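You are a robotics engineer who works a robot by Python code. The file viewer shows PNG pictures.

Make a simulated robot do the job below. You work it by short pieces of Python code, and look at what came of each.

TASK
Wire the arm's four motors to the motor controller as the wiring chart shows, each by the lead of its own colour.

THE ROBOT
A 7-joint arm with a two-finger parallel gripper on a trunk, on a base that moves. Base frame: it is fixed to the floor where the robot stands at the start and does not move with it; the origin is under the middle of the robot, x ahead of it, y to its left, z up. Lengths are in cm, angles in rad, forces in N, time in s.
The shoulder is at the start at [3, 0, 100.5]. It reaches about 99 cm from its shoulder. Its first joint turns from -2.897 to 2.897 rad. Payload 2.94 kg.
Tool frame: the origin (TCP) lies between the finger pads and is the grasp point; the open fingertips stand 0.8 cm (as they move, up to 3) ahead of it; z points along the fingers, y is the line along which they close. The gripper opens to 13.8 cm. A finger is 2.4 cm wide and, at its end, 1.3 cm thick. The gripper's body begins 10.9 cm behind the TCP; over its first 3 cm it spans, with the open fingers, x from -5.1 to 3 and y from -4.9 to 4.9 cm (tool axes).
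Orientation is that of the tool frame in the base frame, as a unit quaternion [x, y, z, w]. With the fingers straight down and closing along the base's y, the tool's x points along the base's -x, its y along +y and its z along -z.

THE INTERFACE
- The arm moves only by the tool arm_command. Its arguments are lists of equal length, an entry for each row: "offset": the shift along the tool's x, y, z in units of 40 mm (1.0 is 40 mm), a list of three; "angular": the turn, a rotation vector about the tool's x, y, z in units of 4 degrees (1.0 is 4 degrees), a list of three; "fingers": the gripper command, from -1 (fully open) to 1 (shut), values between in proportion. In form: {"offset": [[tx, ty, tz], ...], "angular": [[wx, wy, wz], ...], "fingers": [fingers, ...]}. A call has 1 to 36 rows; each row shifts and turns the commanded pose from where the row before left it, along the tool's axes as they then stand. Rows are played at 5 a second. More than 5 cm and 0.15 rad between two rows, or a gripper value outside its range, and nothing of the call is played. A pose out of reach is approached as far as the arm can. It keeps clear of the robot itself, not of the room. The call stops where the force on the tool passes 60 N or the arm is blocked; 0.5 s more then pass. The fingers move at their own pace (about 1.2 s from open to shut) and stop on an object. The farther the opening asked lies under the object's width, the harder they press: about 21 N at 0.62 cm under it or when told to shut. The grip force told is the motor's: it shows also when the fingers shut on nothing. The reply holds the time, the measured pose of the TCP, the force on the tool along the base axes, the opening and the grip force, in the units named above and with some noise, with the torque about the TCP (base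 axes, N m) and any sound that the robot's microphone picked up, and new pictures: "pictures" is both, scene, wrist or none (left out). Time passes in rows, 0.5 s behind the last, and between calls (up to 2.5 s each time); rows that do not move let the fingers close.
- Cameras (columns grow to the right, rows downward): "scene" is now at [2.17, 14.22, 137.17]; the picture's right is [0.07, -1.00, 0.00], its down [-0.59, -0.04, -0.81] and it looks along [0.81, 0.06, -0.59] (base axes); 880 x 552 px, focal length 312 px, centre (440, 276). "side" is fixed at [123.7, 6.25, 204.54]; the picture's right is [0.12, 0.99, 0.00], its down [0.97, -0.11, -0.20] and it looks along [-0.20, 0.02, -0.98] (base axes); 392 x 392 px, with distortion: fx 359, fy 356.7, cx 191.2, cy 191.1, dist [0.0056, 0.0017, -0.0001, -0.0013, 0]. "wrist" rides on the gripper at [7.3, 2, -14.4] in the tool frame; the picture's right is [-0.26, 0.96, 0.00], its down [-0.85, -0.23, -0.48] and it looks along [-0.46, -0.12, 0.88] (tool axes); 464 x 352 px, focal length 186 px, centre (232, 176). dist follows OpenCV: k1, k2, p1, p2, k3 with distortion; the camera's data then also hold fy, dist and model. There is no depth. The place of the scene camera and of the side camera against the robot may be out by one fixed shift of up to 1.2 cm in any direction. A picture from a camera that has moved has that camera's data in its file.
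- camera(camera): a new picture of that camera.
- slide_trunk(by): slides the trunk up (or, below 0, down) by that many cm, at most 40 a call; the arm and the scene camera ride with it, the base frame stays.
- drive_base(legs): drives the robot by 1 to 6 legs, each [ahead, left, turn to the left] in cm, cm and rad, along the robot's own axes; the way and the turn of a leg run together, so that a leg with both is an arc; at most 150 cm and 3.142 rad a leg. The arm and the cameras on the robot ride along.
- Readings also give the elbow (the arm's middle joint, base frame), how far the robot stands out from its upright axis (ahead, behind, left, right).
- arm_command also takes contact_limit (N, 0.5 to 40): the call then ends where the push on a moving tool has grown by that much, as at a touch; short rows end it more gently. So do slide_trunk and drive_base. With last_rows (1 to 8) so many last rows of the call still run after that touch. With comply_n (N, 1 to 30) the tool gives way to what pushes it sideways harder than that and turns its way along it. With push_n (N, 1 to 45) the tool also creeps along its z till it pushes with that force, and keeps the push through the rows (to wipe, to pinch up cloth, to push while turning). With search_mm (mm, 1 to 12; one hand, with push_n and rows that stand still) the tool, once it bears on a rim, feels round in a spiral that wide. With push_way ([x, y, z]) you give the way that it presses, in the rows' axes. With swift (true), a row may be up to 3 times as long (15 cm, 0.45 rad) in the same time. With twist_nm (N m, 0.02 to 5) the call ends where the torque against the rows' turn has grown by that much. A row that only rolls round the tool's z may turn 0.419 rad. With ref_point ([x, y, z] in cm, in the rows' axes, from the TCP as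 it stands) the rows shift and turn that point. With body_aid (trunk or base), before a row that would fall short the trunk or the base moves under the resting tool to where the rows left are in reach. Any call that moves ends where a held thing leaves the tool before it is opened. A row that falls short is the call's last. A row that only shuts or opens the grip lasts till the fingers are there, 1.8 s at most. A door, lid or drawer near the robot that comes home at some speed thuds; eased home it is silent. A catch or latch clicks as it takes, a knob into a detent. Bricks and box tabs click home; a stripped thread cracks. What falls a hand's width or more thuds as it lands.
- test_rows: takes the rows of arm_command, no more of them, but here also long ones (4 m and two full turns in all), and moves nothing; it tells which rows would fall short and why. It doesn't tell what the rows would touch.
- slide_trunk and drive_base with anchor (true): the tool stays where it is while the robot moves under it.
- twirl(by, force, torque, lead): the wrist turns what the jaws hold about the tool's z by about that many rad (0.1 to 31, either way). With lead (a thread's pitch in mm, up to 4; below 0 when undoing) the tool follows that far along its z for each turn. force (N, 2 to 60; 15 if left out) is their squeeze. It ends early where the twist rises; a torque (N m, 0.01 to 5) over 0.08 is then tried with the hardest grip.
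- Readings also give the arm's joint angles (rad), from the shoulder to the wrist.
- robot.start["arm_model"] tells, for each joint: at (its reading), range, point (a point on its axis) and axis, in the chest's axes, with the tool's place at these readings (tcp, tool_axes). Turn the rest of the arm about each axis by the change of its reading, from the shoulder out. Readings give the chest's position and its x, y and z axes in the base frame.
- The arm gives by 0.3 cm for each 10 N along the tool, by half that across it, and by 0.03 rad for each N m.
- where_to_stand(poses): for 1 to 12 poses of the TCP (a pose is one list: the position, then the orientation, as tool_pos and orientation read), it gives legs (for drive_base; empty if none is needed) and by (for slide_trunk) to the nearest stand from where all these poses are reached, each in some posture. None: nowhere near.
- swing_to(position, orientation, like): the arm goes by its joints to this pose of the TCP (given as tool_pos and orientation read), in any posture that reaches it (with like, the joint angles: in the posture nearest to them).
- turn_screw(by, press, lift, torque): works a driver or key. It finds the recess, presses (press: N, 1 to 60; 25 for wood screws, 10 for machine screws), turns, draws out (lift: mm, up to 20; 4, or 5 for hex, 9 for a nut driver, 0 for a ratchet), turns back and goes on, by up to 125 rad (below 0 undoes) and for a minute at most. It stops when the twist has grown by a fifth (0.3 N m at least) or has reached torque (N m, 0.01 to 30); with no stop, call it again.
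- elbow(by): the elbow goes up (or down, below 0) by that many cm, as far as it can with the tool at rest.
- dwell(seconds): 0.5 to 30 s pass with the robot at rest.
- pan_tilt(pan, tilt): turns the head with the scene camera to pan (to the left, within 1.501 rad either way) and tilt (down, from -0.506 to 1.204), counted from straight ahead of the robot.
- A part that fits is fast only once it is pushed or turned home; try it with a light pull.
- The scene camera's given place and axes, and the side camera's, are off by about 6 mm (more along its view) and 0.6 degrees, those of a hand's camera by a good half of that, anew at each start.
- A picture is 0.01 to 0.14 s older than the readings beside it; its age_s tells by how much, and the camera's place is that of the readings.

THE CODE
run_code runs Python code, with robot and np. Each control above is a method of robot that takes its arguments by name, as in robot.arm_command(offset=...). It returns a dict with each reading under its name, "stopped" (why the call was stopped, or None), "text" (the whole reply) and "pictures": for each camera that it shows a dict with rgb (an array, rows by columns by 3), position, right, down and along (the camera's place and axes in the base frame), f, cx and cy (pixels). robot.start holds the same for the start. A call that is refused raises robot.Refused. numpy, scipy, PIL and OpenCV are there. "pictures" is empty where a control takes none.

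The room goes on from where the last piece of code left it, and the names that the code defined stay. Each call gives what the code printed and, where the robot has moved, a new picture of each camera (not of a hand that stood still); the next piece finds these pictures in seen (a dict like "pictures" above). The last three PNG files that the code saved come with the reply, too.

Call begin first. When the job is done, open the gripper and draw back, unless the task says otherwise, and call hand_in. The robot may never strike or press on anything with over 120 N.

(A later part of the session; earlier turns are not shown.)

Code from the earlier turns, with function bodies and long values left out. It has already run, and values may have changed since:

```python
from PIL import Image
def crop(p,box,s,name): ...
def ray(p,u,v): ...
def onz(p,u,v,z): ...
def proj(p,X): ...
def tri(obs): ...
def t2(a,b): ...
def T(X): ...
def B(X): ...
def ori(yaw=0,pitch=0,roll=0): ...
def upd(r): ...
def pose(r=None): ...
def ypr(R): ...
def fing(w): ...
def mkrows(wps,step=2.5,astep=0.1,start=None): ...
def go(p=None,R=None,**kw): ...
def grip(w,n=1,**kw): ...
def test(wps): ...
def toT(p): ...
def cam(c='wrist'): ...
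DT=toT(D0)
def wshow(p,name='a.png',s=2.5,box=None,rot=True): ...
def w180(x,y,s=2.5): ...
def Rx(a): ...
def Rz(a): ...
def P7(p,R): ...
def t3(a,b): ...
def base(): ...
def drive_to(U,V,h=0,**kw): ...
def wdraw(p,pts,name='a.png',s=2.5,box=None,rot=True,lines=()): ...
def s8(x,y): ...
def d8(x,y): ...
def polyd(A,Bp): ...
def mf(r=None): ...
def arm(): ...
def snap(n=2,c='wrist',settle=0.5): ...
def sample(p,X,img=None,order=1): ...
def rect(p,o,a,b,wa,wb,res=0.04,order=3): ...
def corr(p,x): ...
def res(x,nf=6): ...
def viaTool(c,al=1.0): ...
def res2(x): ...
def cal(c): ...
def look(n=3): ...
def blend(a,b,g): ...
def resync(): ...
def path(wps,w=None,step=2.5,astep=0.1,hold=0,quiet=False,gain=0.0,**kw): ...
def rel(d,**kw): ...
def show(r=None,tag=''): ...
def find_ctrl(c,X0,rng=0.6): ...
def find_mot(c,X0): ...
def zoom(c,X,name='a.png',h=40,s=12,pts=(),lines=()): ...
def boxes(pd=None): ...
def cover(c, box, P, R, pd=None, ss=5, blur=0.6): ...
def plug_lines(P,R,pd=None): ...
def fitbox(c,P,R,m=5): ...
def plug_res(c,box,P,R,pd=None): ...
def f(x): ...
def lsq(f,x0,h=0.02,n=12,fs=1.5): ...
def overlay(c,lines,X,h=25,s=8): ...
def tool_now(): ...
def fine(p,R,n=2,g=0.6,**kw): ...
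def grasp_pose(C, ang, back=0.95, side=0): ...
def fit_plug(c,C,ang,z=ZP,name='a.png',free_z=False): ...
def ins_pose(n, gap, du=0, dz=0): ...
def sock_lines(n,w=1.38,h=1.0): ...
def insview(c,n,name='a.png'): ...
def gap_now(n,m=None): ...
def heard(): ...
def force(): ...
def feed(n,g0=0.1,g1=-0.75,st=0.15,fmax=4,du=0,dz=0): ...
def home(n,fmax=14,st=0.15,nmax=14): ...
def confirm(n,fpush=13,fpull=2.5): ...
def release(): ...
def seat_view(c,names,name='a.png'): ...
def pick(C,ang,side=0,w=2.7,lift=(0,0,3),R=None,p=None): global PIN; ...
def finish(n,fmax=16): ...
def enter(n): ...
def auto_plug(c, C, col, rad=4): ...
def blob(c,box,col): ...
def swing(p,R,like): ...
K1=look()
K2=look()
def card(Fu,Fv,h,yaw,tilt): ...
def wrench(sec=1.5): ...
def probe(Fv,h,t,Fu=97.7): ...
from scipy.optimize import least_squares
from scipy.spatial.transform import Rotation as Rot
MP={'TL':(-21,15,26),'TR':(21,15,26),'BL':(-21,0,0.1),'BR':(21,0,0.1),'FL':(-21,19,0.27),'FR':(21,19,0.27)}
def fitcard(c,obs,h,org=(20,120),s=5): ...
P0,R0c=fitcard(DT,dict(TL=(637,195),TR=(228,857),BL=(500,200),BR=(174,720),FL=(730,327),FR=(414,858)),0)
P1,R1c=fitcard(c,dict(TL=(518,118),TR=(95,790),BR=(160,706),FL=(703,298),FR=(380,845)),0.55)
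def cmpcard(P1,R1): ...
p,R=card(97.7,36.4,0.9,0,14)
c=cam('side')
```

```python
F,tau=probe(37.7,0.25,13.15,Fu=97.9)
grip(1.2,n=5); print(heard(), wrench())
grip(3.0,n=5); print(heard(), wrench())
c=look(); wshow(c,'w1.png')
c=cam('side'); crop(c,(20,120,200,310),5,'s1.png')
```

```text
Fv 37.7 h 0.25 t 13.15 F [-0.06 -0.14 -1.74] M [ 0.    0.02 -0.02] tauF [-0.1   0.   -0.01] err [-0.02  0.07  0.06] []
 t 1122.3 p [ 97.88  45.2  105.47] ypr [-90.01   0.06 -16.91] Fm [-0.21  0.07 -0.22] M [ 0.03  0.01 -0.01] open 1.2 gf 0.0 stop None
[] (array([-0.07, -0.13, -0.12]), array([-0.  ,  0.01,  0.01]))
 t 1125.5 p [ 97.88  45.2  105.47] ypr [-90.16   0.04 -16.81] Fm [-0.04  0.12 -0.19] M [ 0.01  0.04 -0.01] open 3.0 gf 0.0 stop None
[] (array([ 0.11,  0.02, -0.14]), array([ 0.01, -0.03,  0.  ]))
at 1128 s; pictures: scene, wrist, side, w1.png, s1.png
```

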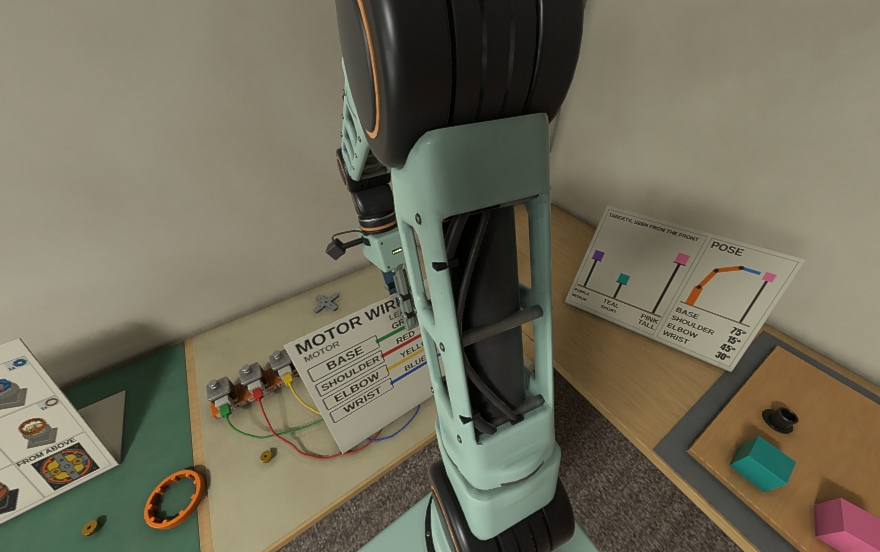

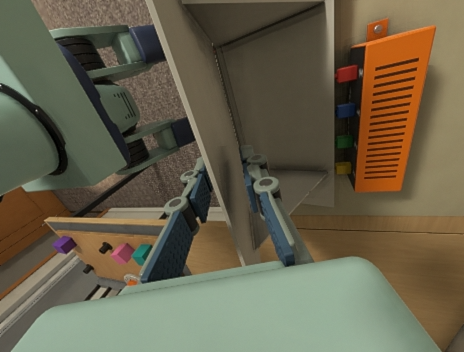

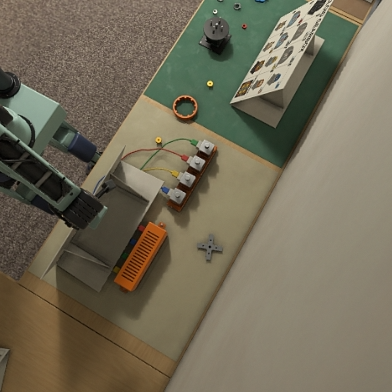

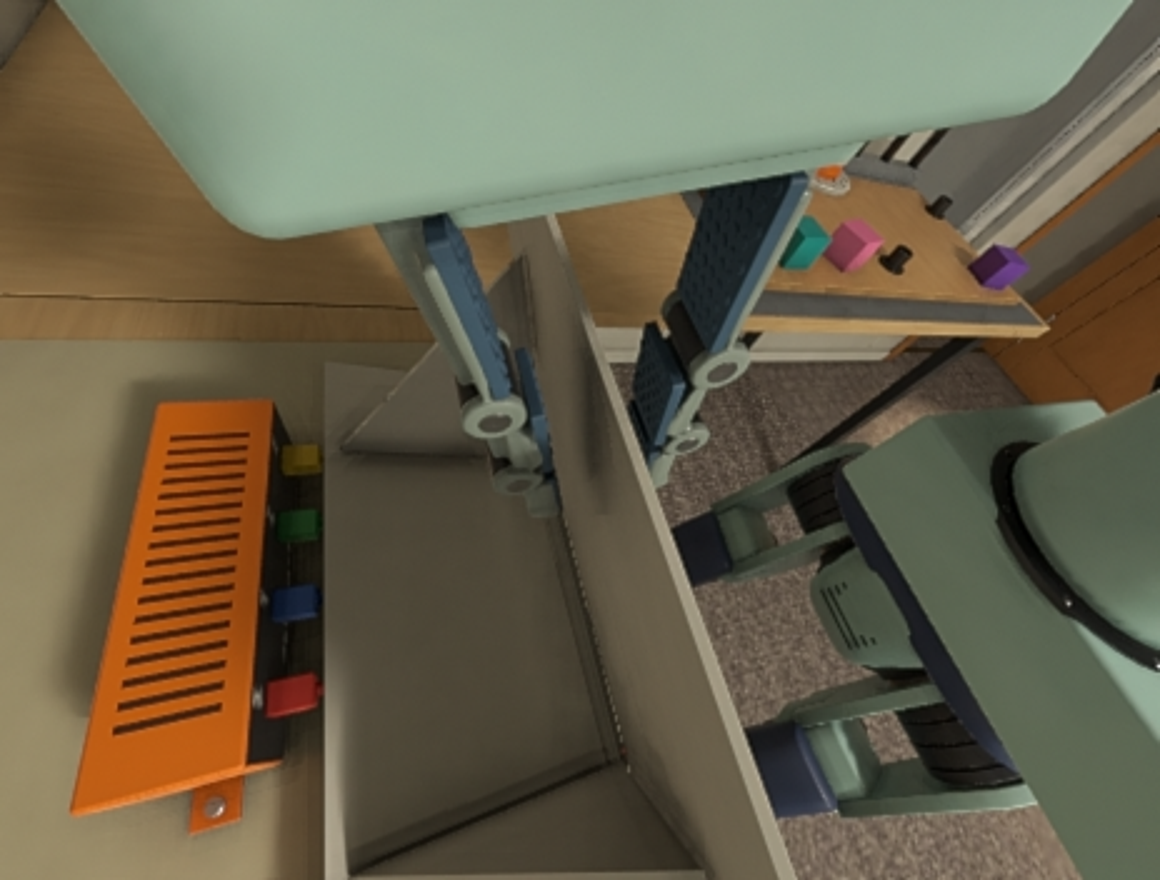

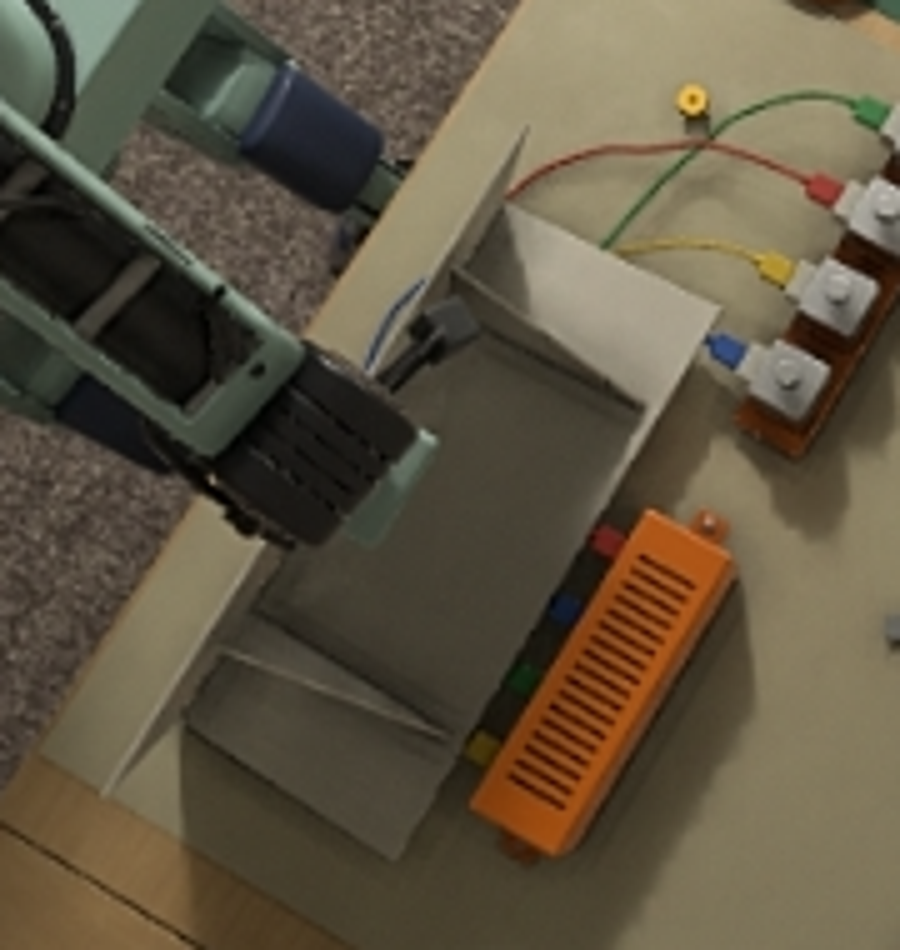

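```python
grip(5,n=4)
p,R=pose()
go(p-R[:,2]*12,R,step=0.6,hold=3,contact_limit=3)
c1=cam('side'); s1=cam('scene')
upd(robot.dwell(seconds=30)); print(heard())
c2=cam('side'); s2=cam('scene')
crop(c2,(20,120,200,310),5,'s1.png')
d=np.abs(s1['rgb'].astype(float)-s2['rgb'].astype(float)).mean(2)
import cv2
Image.fromarray(np.clip(cv2.GaussianBlur(d,(0,0),1)*8,0,255).astype(np.uint8)).save('d.png')
print(pose())
```

```text
t 1129.0 p [ 97.88  45.2  105.47] ypr [-90.16   0.04 -16.81] Fm [-0.08  0.06  0.14] M [-0.01 -0.02  0.02] open 5.01 gf 0.1 stop None
 t 1134.6 p [ 97.86  48.54 116.86] ypr [-90.01   0.06 -16.91] Fm [0.07 0.15 0.52] M [-0.05 -0.02  0.03] open 5.01 gf 0.0 stop None
    err [-0.02 -0.13 -0.1 ] [-0.1  -0.01  0.15]
[]
(array([ 97.87,  48.53, 116.86]), array([[-1.  ,  0.  ,  0.  ],
       [ 0.  ,  0.96, -0.29],
       [-0.  , -0.29, -0.96]]))
at 1165 s; pictures: scene, wrist, side, s1.png, d.png
```

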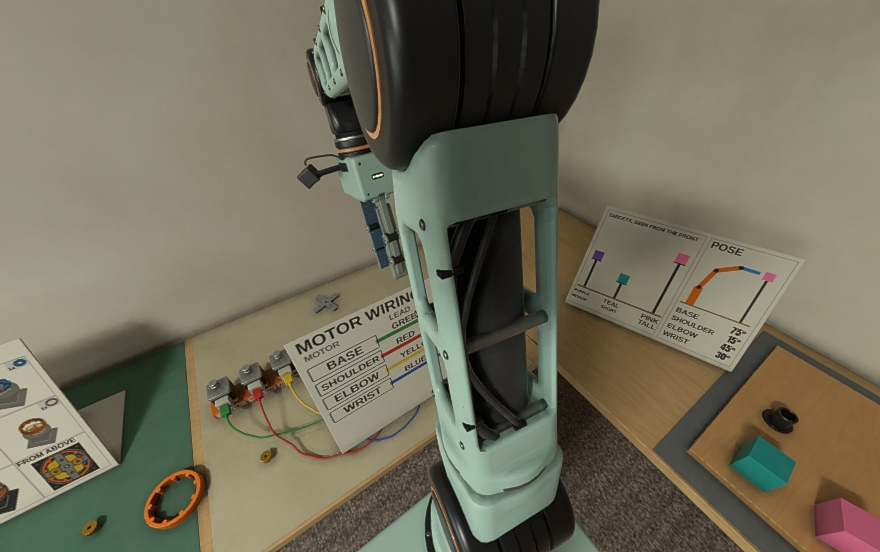

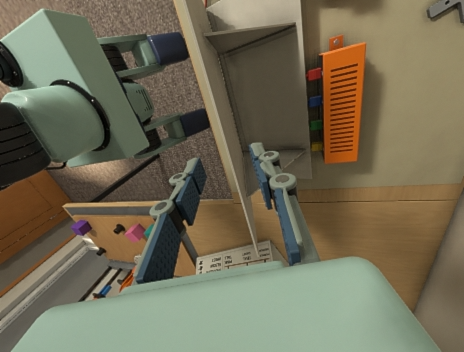

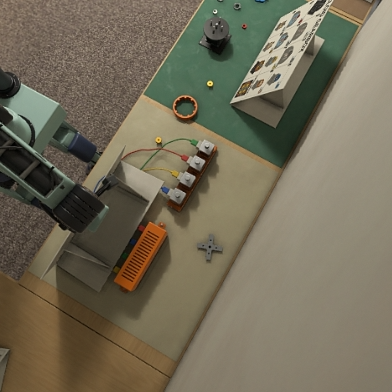

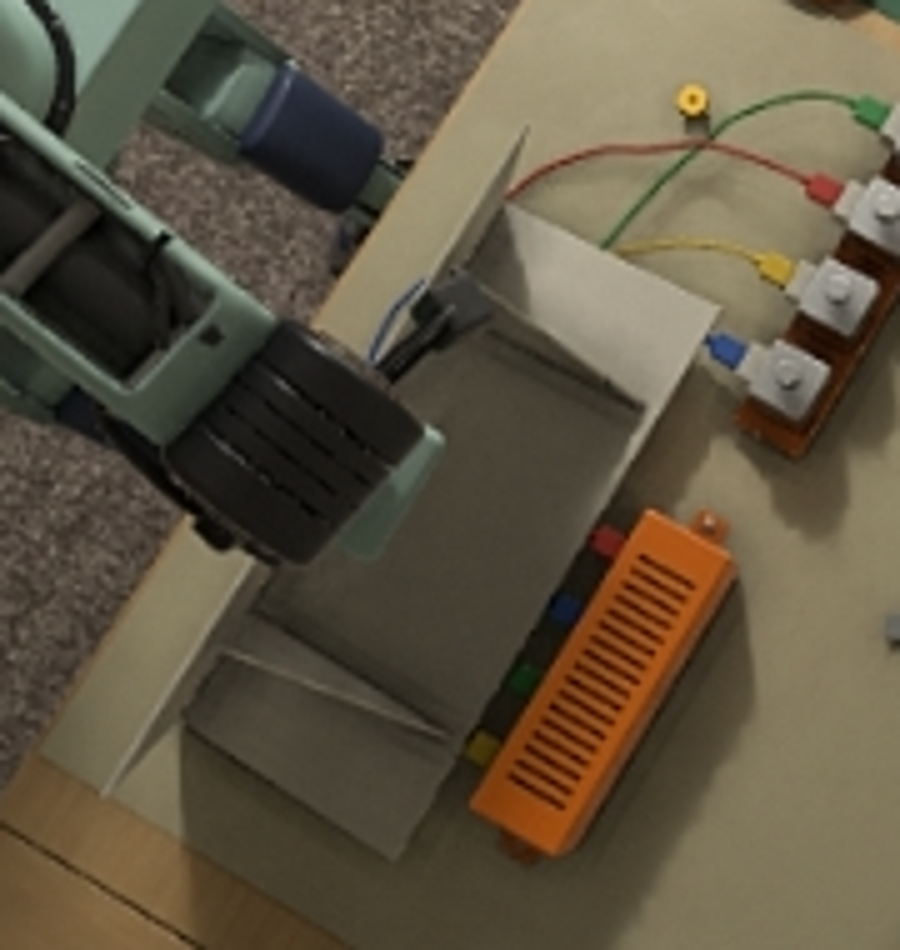

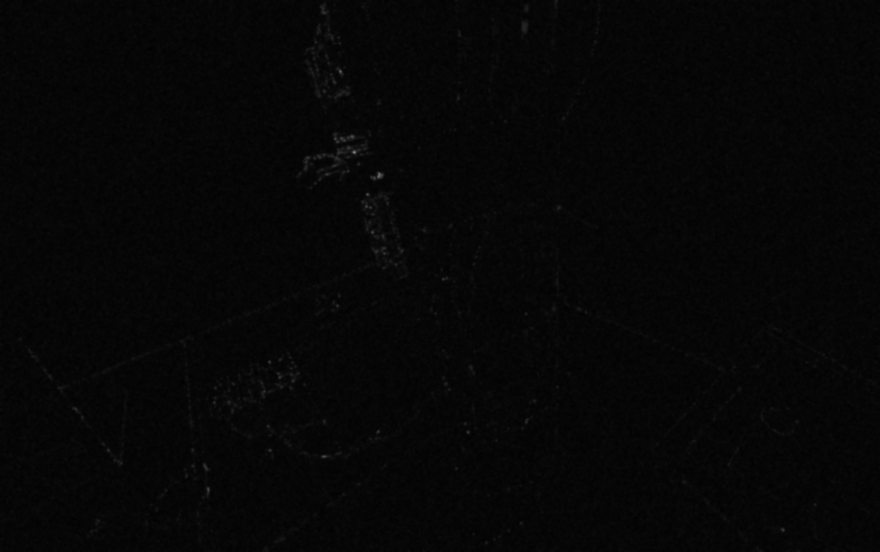

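```python
P1,R1c=fitcard(c2,dict(TL=(528,126),TR=(106,797),BR=(184,718),FL=(722,311),FR=(397,861)),0.3)
cmpcard(P1,R1c)
p,R=pose()
wp=[(np.array([105,60,116.]),R),(np.array([110,61,99.]),R)]
print(test(wp))
path(wp,step=1.0,hold=3,contact_limit=4)
KA=look(); wshow(KA,'w1.png')
wp=[(np.array([78,61,99.]),R)]
print(test(wp))
```

```text
U,V,yaw,tilt,roll [97.2  37.69  0.02 14.39  0.69] res 0.31
front [-0.22  0.61  0.3 ] 0.71
foot [-0.18  0.31  2.67] 2.69
com [-0.11 -1.76  2.03] 2.69
board [-0.07 -2.87  1.76] 3.37
box [-0.06 -2.93  2.26] 3.7
every row is in reach
{'stopped': None, 'text': 'every row is in reach', 'every row is in reach': '', 'pictures': {}}
 t 1178.0 p [110.05  60.95  98.84] ypr [-90.15   0.08 -16.92] Fm [-0.46 -0.18 -0.05] M [ 0.05 -0.    0.  ] open 5.01 gf 0.0 stop None
    err [ 0.05 -0.05 -0.16] [-0.01 -0.02 -0.14]
every row is in reach
{'stopped': None, 'text': 'every row is in reach', 'every row is in reach': '', 'pictures': {}}
at 1178 s; pictures: scene, wrist, side, w1.png
```

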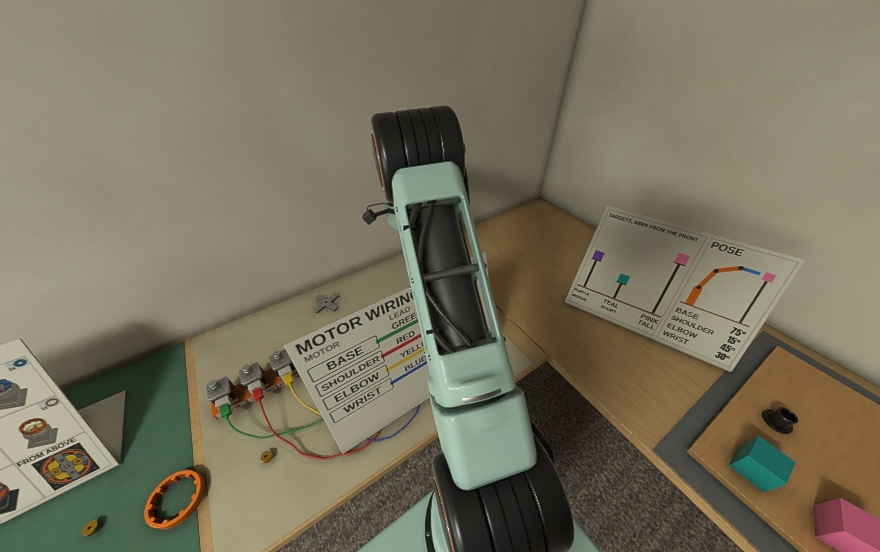

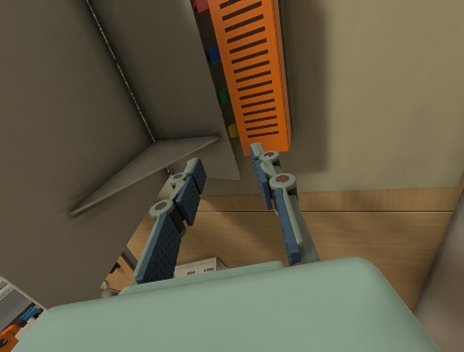

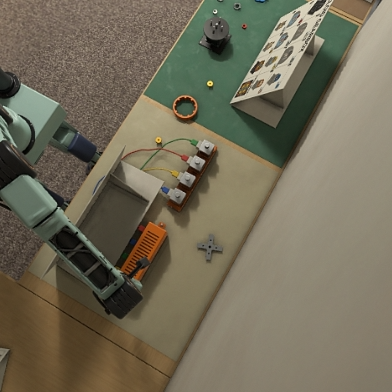

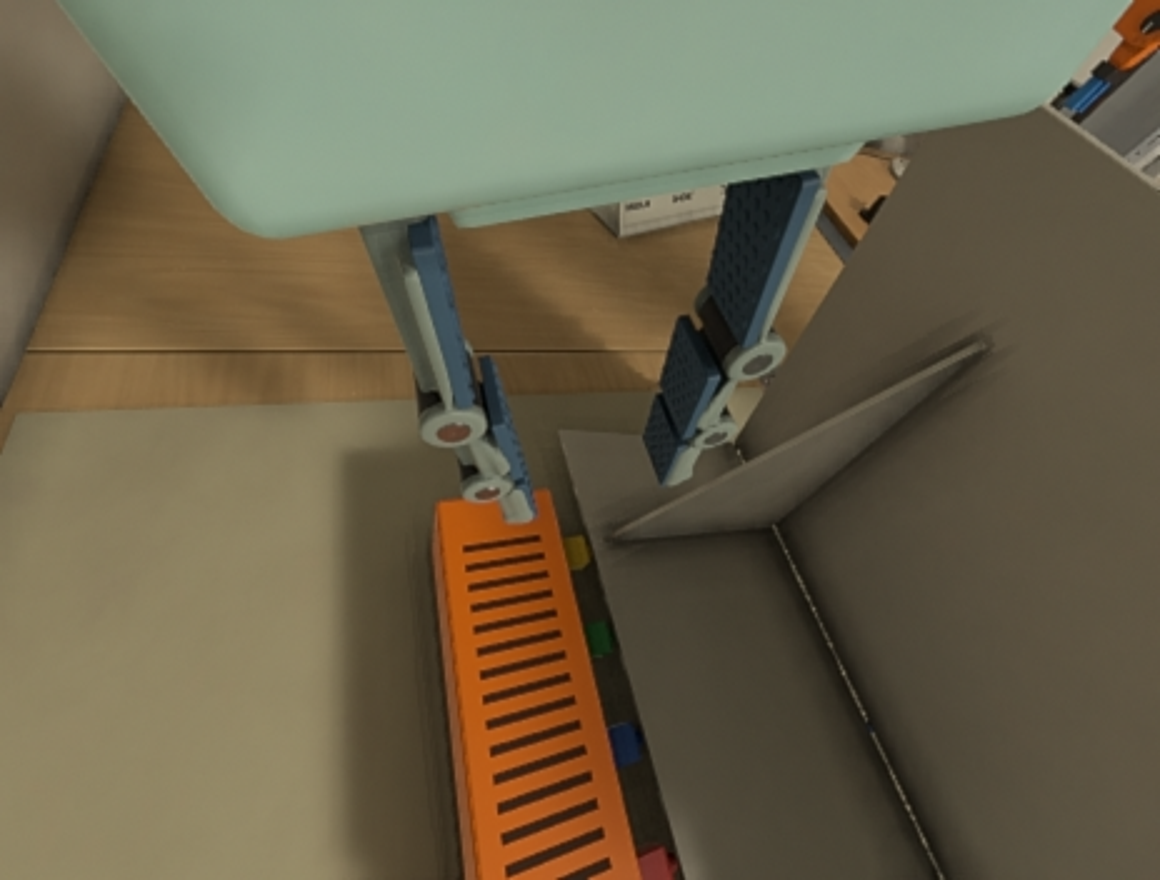

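```python
Rv=np.array([[-1,0,0],[0,1,0],[0,0,-1.]])
wp=[(np.array([110,60,103.]),Rv),(np.array([111,55.5,102.]),Rv)]
print(test(wp)['text'])
path(wp,step=0.7,hold=3,contact_limit=3)
KA=look(); 
wp=[(np.array([79,55.5,102.]),Rv)]
print(test(wp)['text'])
path(wp,step=1.0,hold=3,contact_limit=3)
KB=look()
crop(KA,(150,0,330,170),5,'w1.png'); crop(KB,(150,0,330,170),5,'w2.png')
```

```text
every row is in reach
every row is in reach
 t 1182.8 p [111.12  55.51 101.79] ypr [-90.1   -0.04  -0.25] Fm [ 0.09 -0.49 -0.17] M [ 0.04  0.   -0.02] open 5.01 gf 0.0 stop None
    err [ 0.12  0.01 -0.21] [-0.25  0.04 -0.1 ]
every row is in reach
every row is in reach
 t 1196.8 p [ 79.07  55.48 101.9 ] ypr [-89.99  -0.04  -0.25] Fm [0.09 0.22 0.04] M [-0.01 -0.02  0.  ] open 5.01 gf 0.0 stop None
    err [ 0.07 -0.02 -0.1 ] [-0.25  0.04  0.01]
at 1197 s; pictures: scene, wrist, side, w1.png, w2.png
```

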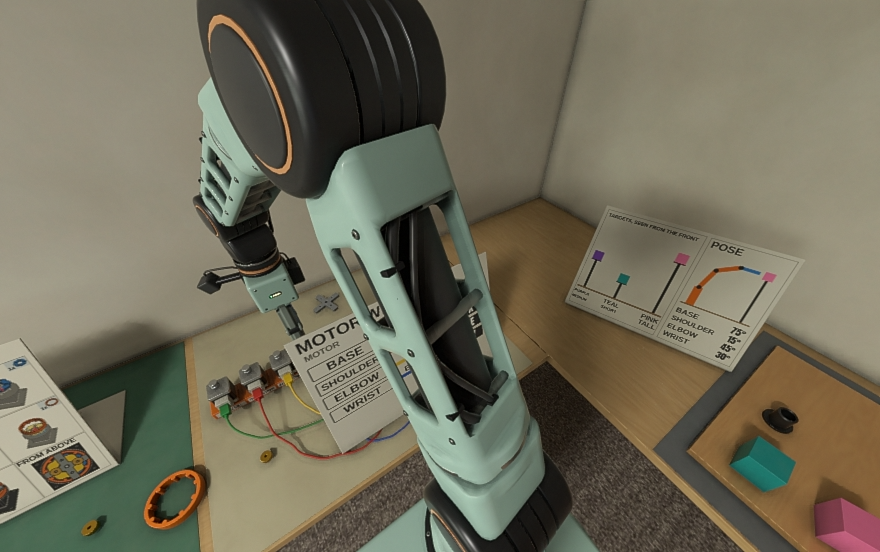

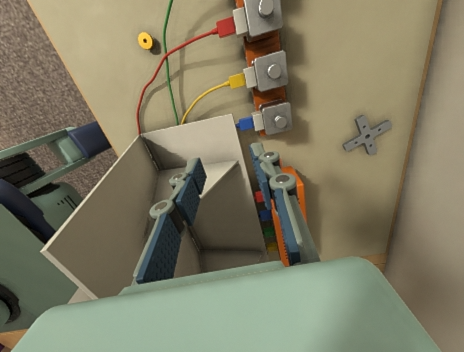

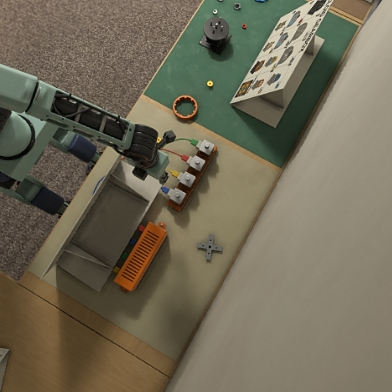

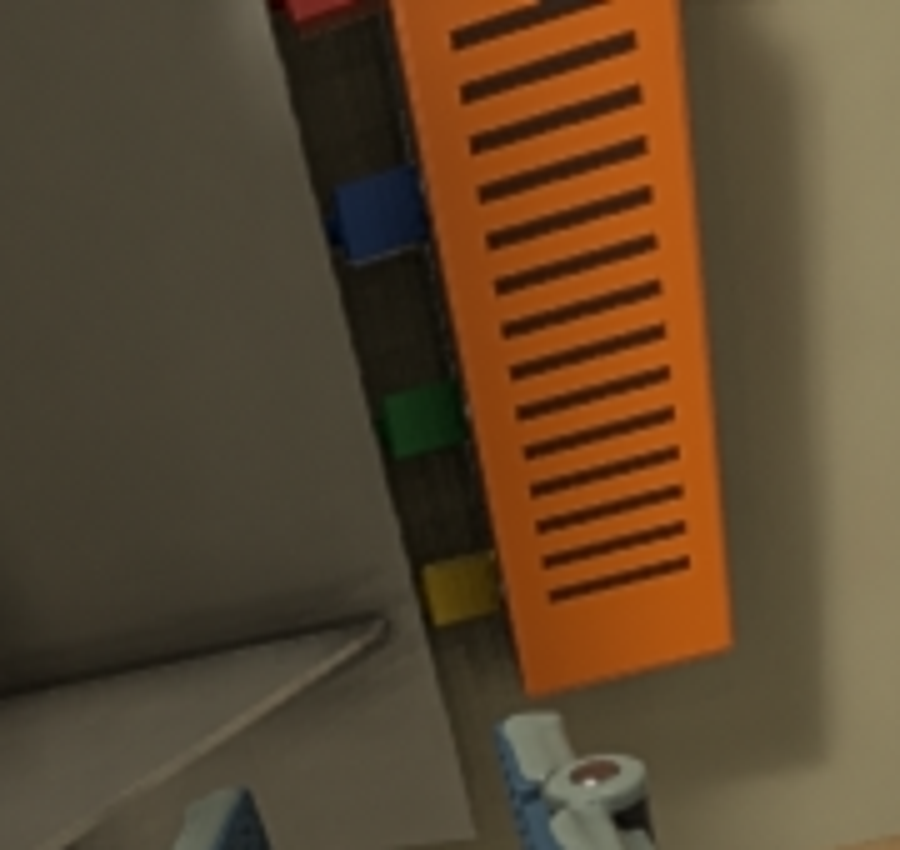

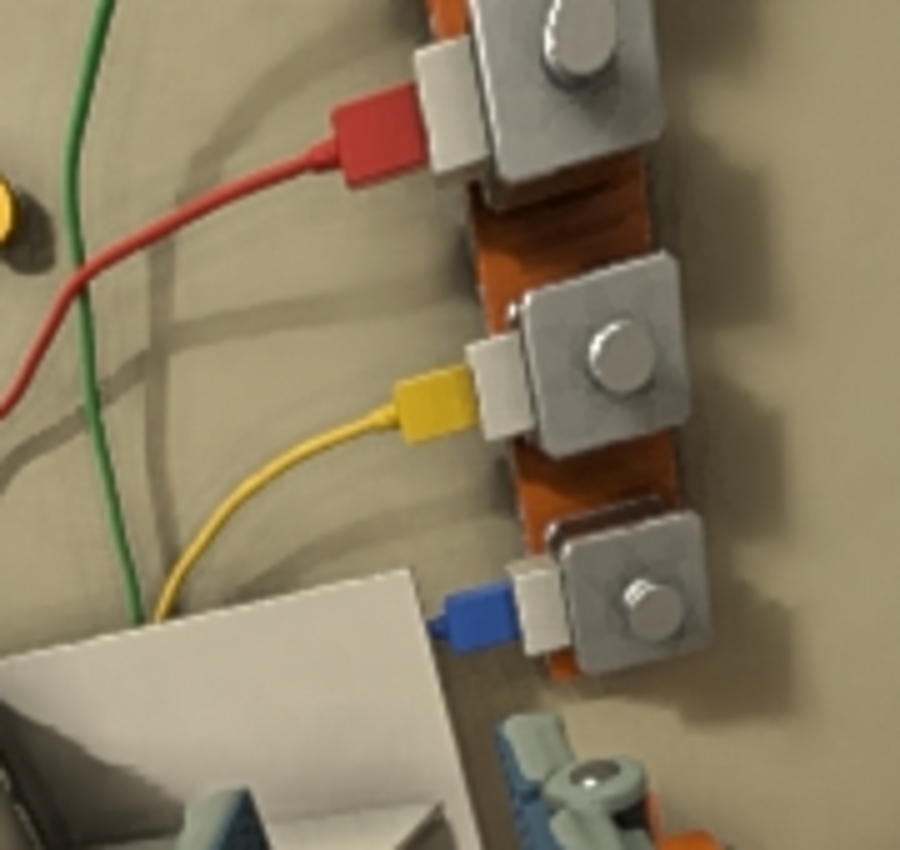

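```python
wp=[(np.array([68,55.5,102.]),Rv)]
print(test(wp)['text'])
path(wp,step=1.0,hold=3,contact_limit=3)
KC=look(); crop(KC,(150,0,330,170),5,'w1.png')
wp=[(np.array([66,54,120.]),Rv),(np.array([60,36,122.]),Rv)]
t=test(wp)['text']; print(t)
if 'every row' in t:
    path(wp,step=1.0,hold=3,contact_limit=4)
    grip(13.8,n=5)
print(heard()); arm()
```

```text
every row is in reach
every row is in reach
 t 1202.5 p [ 68.12  55.47 101.98] ypr [-89.99  -0.04  -0.25] Fm [-0.08  0.02 -0.08] M [-0.02  0.05 -0.01] open 5.01 gf 0.0 stop None
    err [ 0.12 -0.03 -0.02] [-0.25  0.04  0.01]
every row is in reach
every row is in reach
 t 1219.2 p [ 60.16  35.9  122.  ] ypr [-90.1    0.07  -0.22] Fm [-0.08  0.24 -0.07] M [-0.02  0.01  0.02] open 5.01 gf 0.2 stop None
    err [ 0.16 -0.1   0.  ] [-0.22 -0.07 -0.1 ]
 t 1221.3 p [ 60.16  35.91 121.99] ypr [-90.1    0.07  -0.22] Fm [-0.05  0.11  0.17] M [-0.01 -0.03  0.  ] open 13.73 gf 0.0 stop None
[]
q [-0.565, 0.007, 0.318, 1.723, 0.0, 1.415, 2.456] elbow [ 86.93  13.81 151.55] chest [ 90.04   8.5  115.28]
at 1221 s; pictures: scene, wrist, side, w1.png
```

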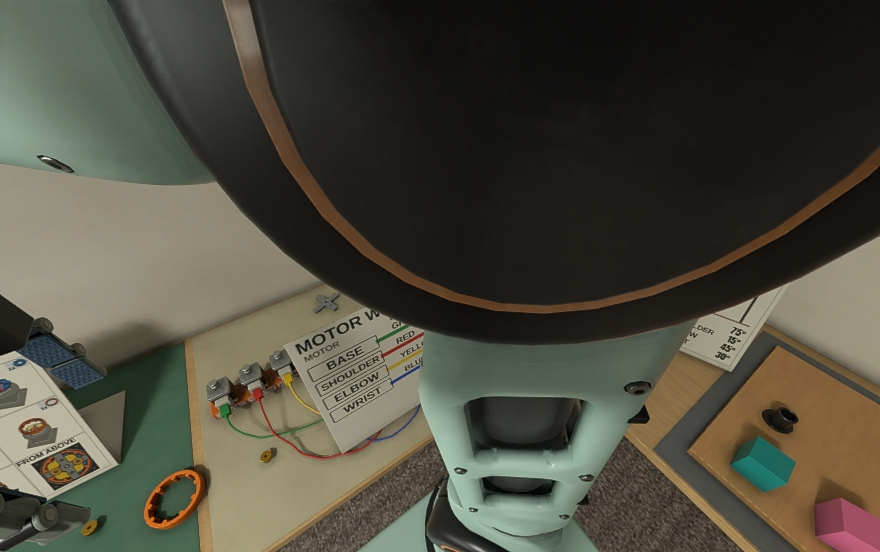

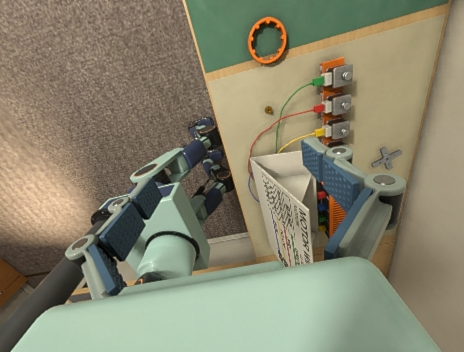

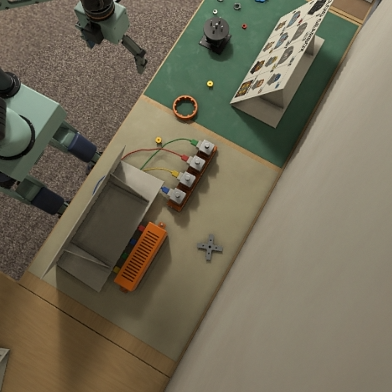

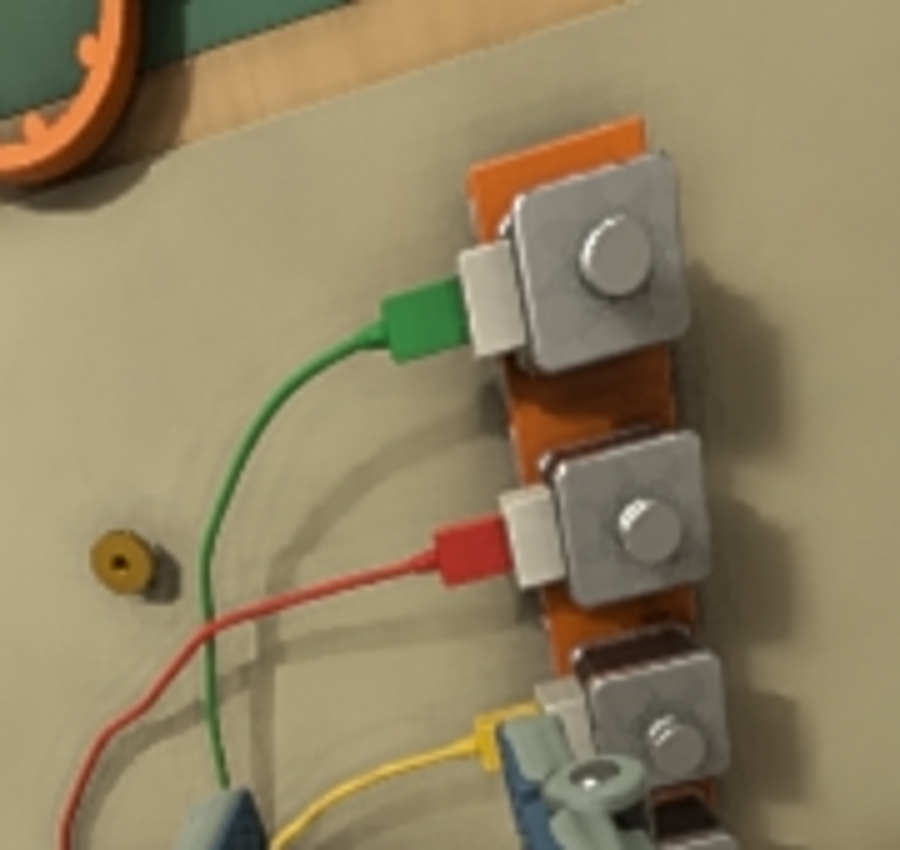

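```python
upd(robot.dwell(seconds=5)); print(heard())
c=cam('side')
a=np.hstack([DT['rgb'],c['rgb']]); Image.fromarray(a).resize((a.shape[1]*2,a.shape[0]*2),Image.BICUBIC).save('cmp.png')
wshow(K1,'k1.png'); wshow(K2,'k2.png')
```

```text
[]
at 1226 s; pictures: scene, wrist, side, cmp.png, k1.png, k2.png
```

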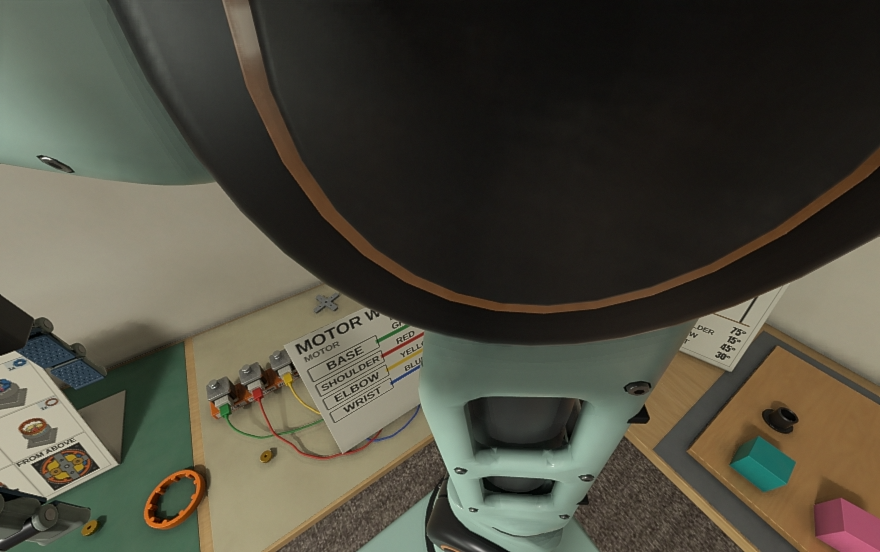

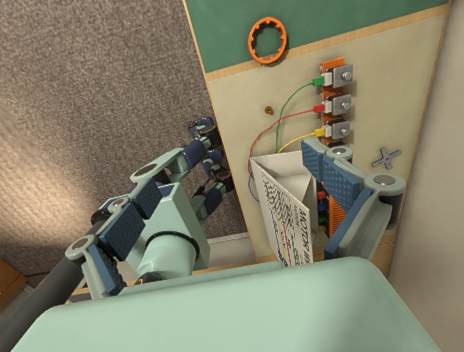

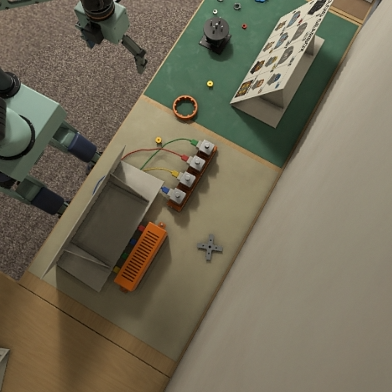

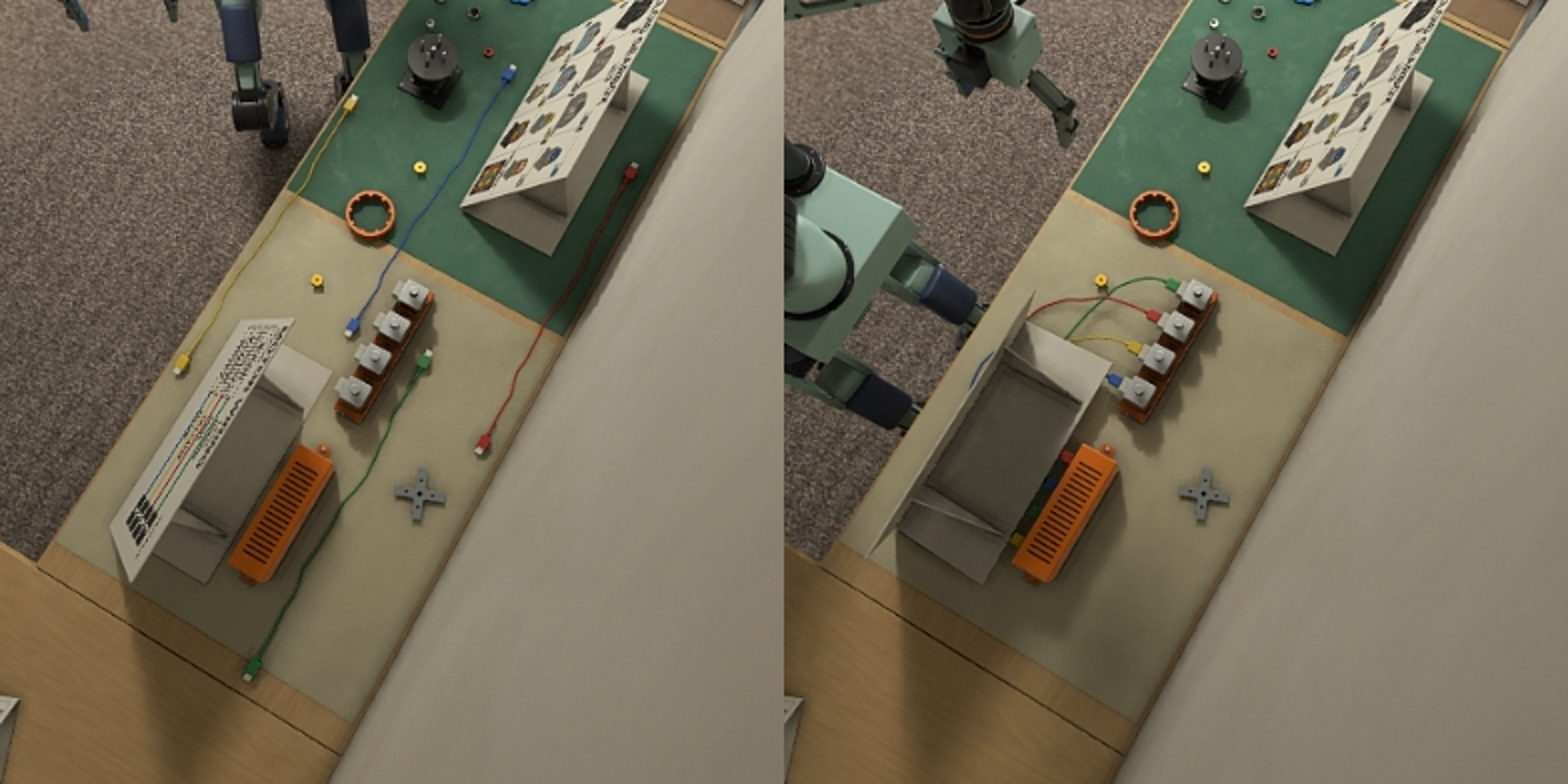

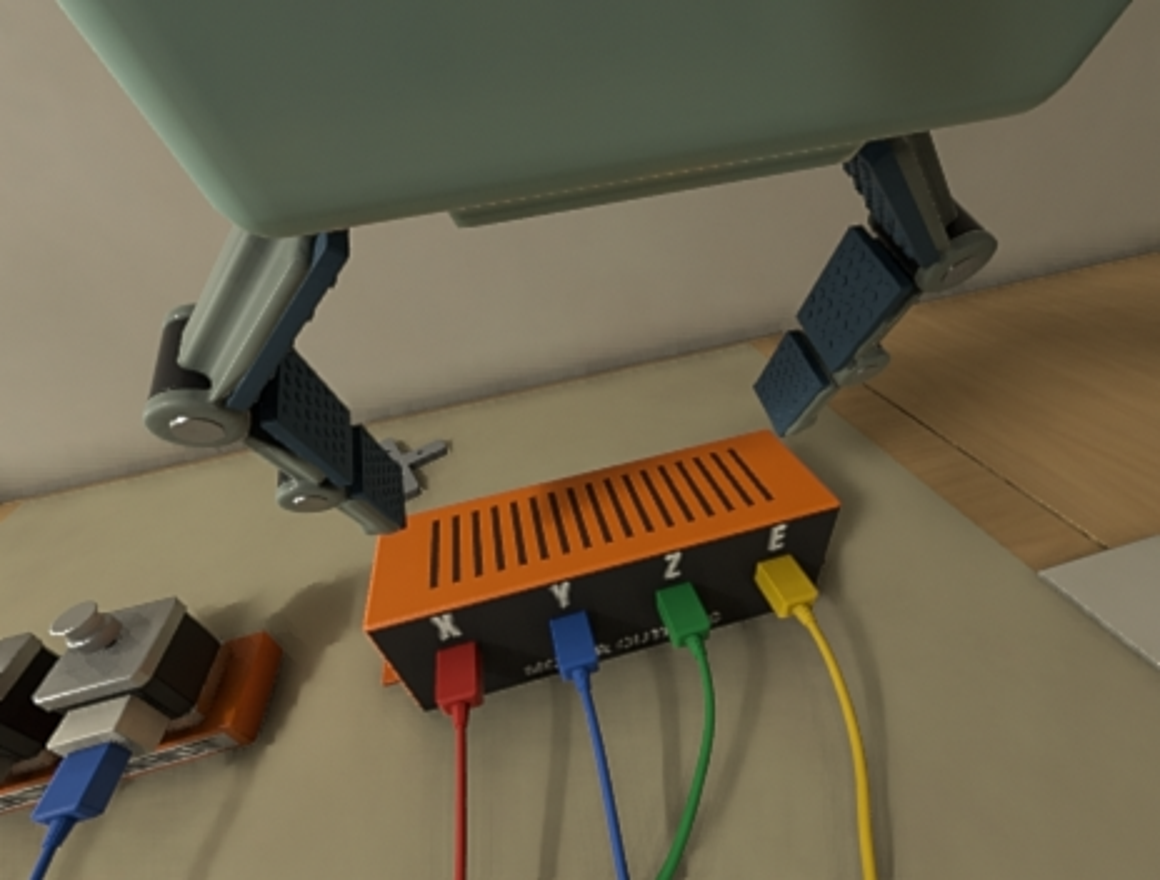

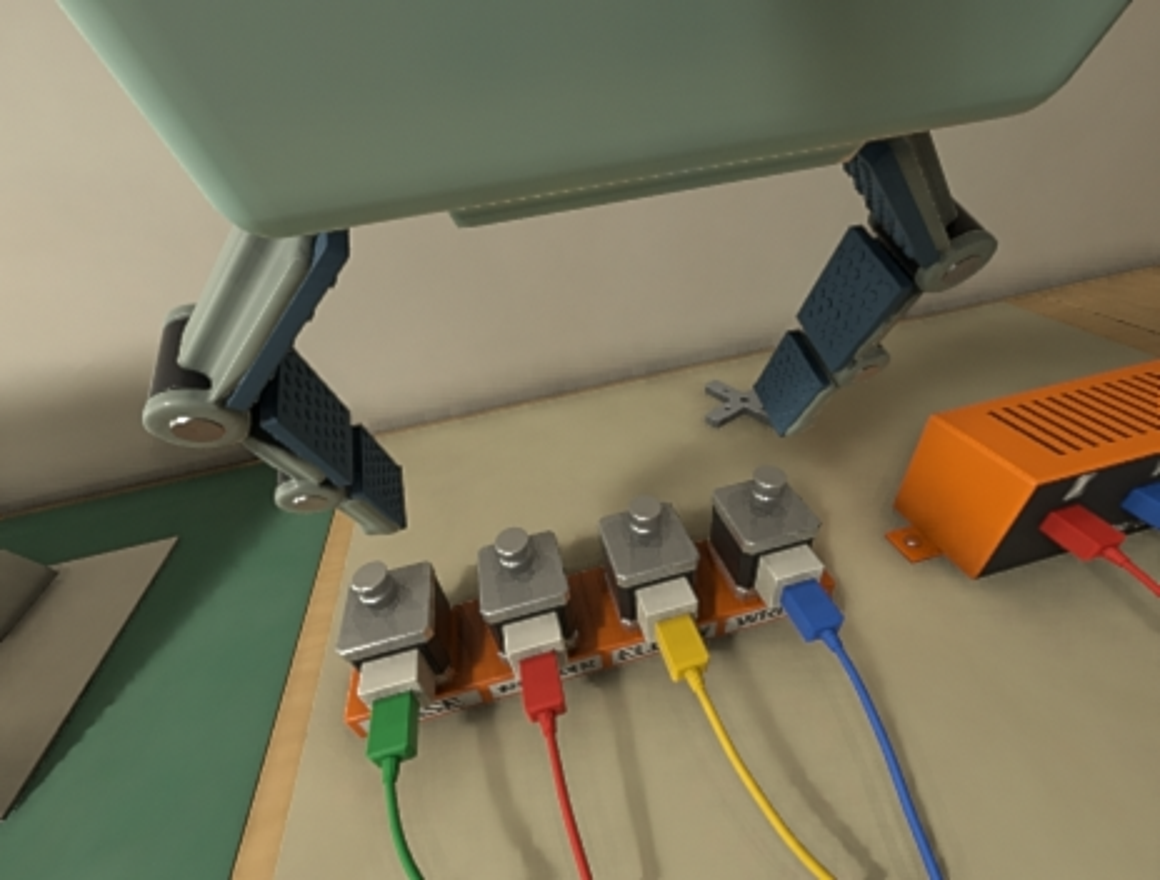

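Request:
hand_in()

```text
Handed in.
```

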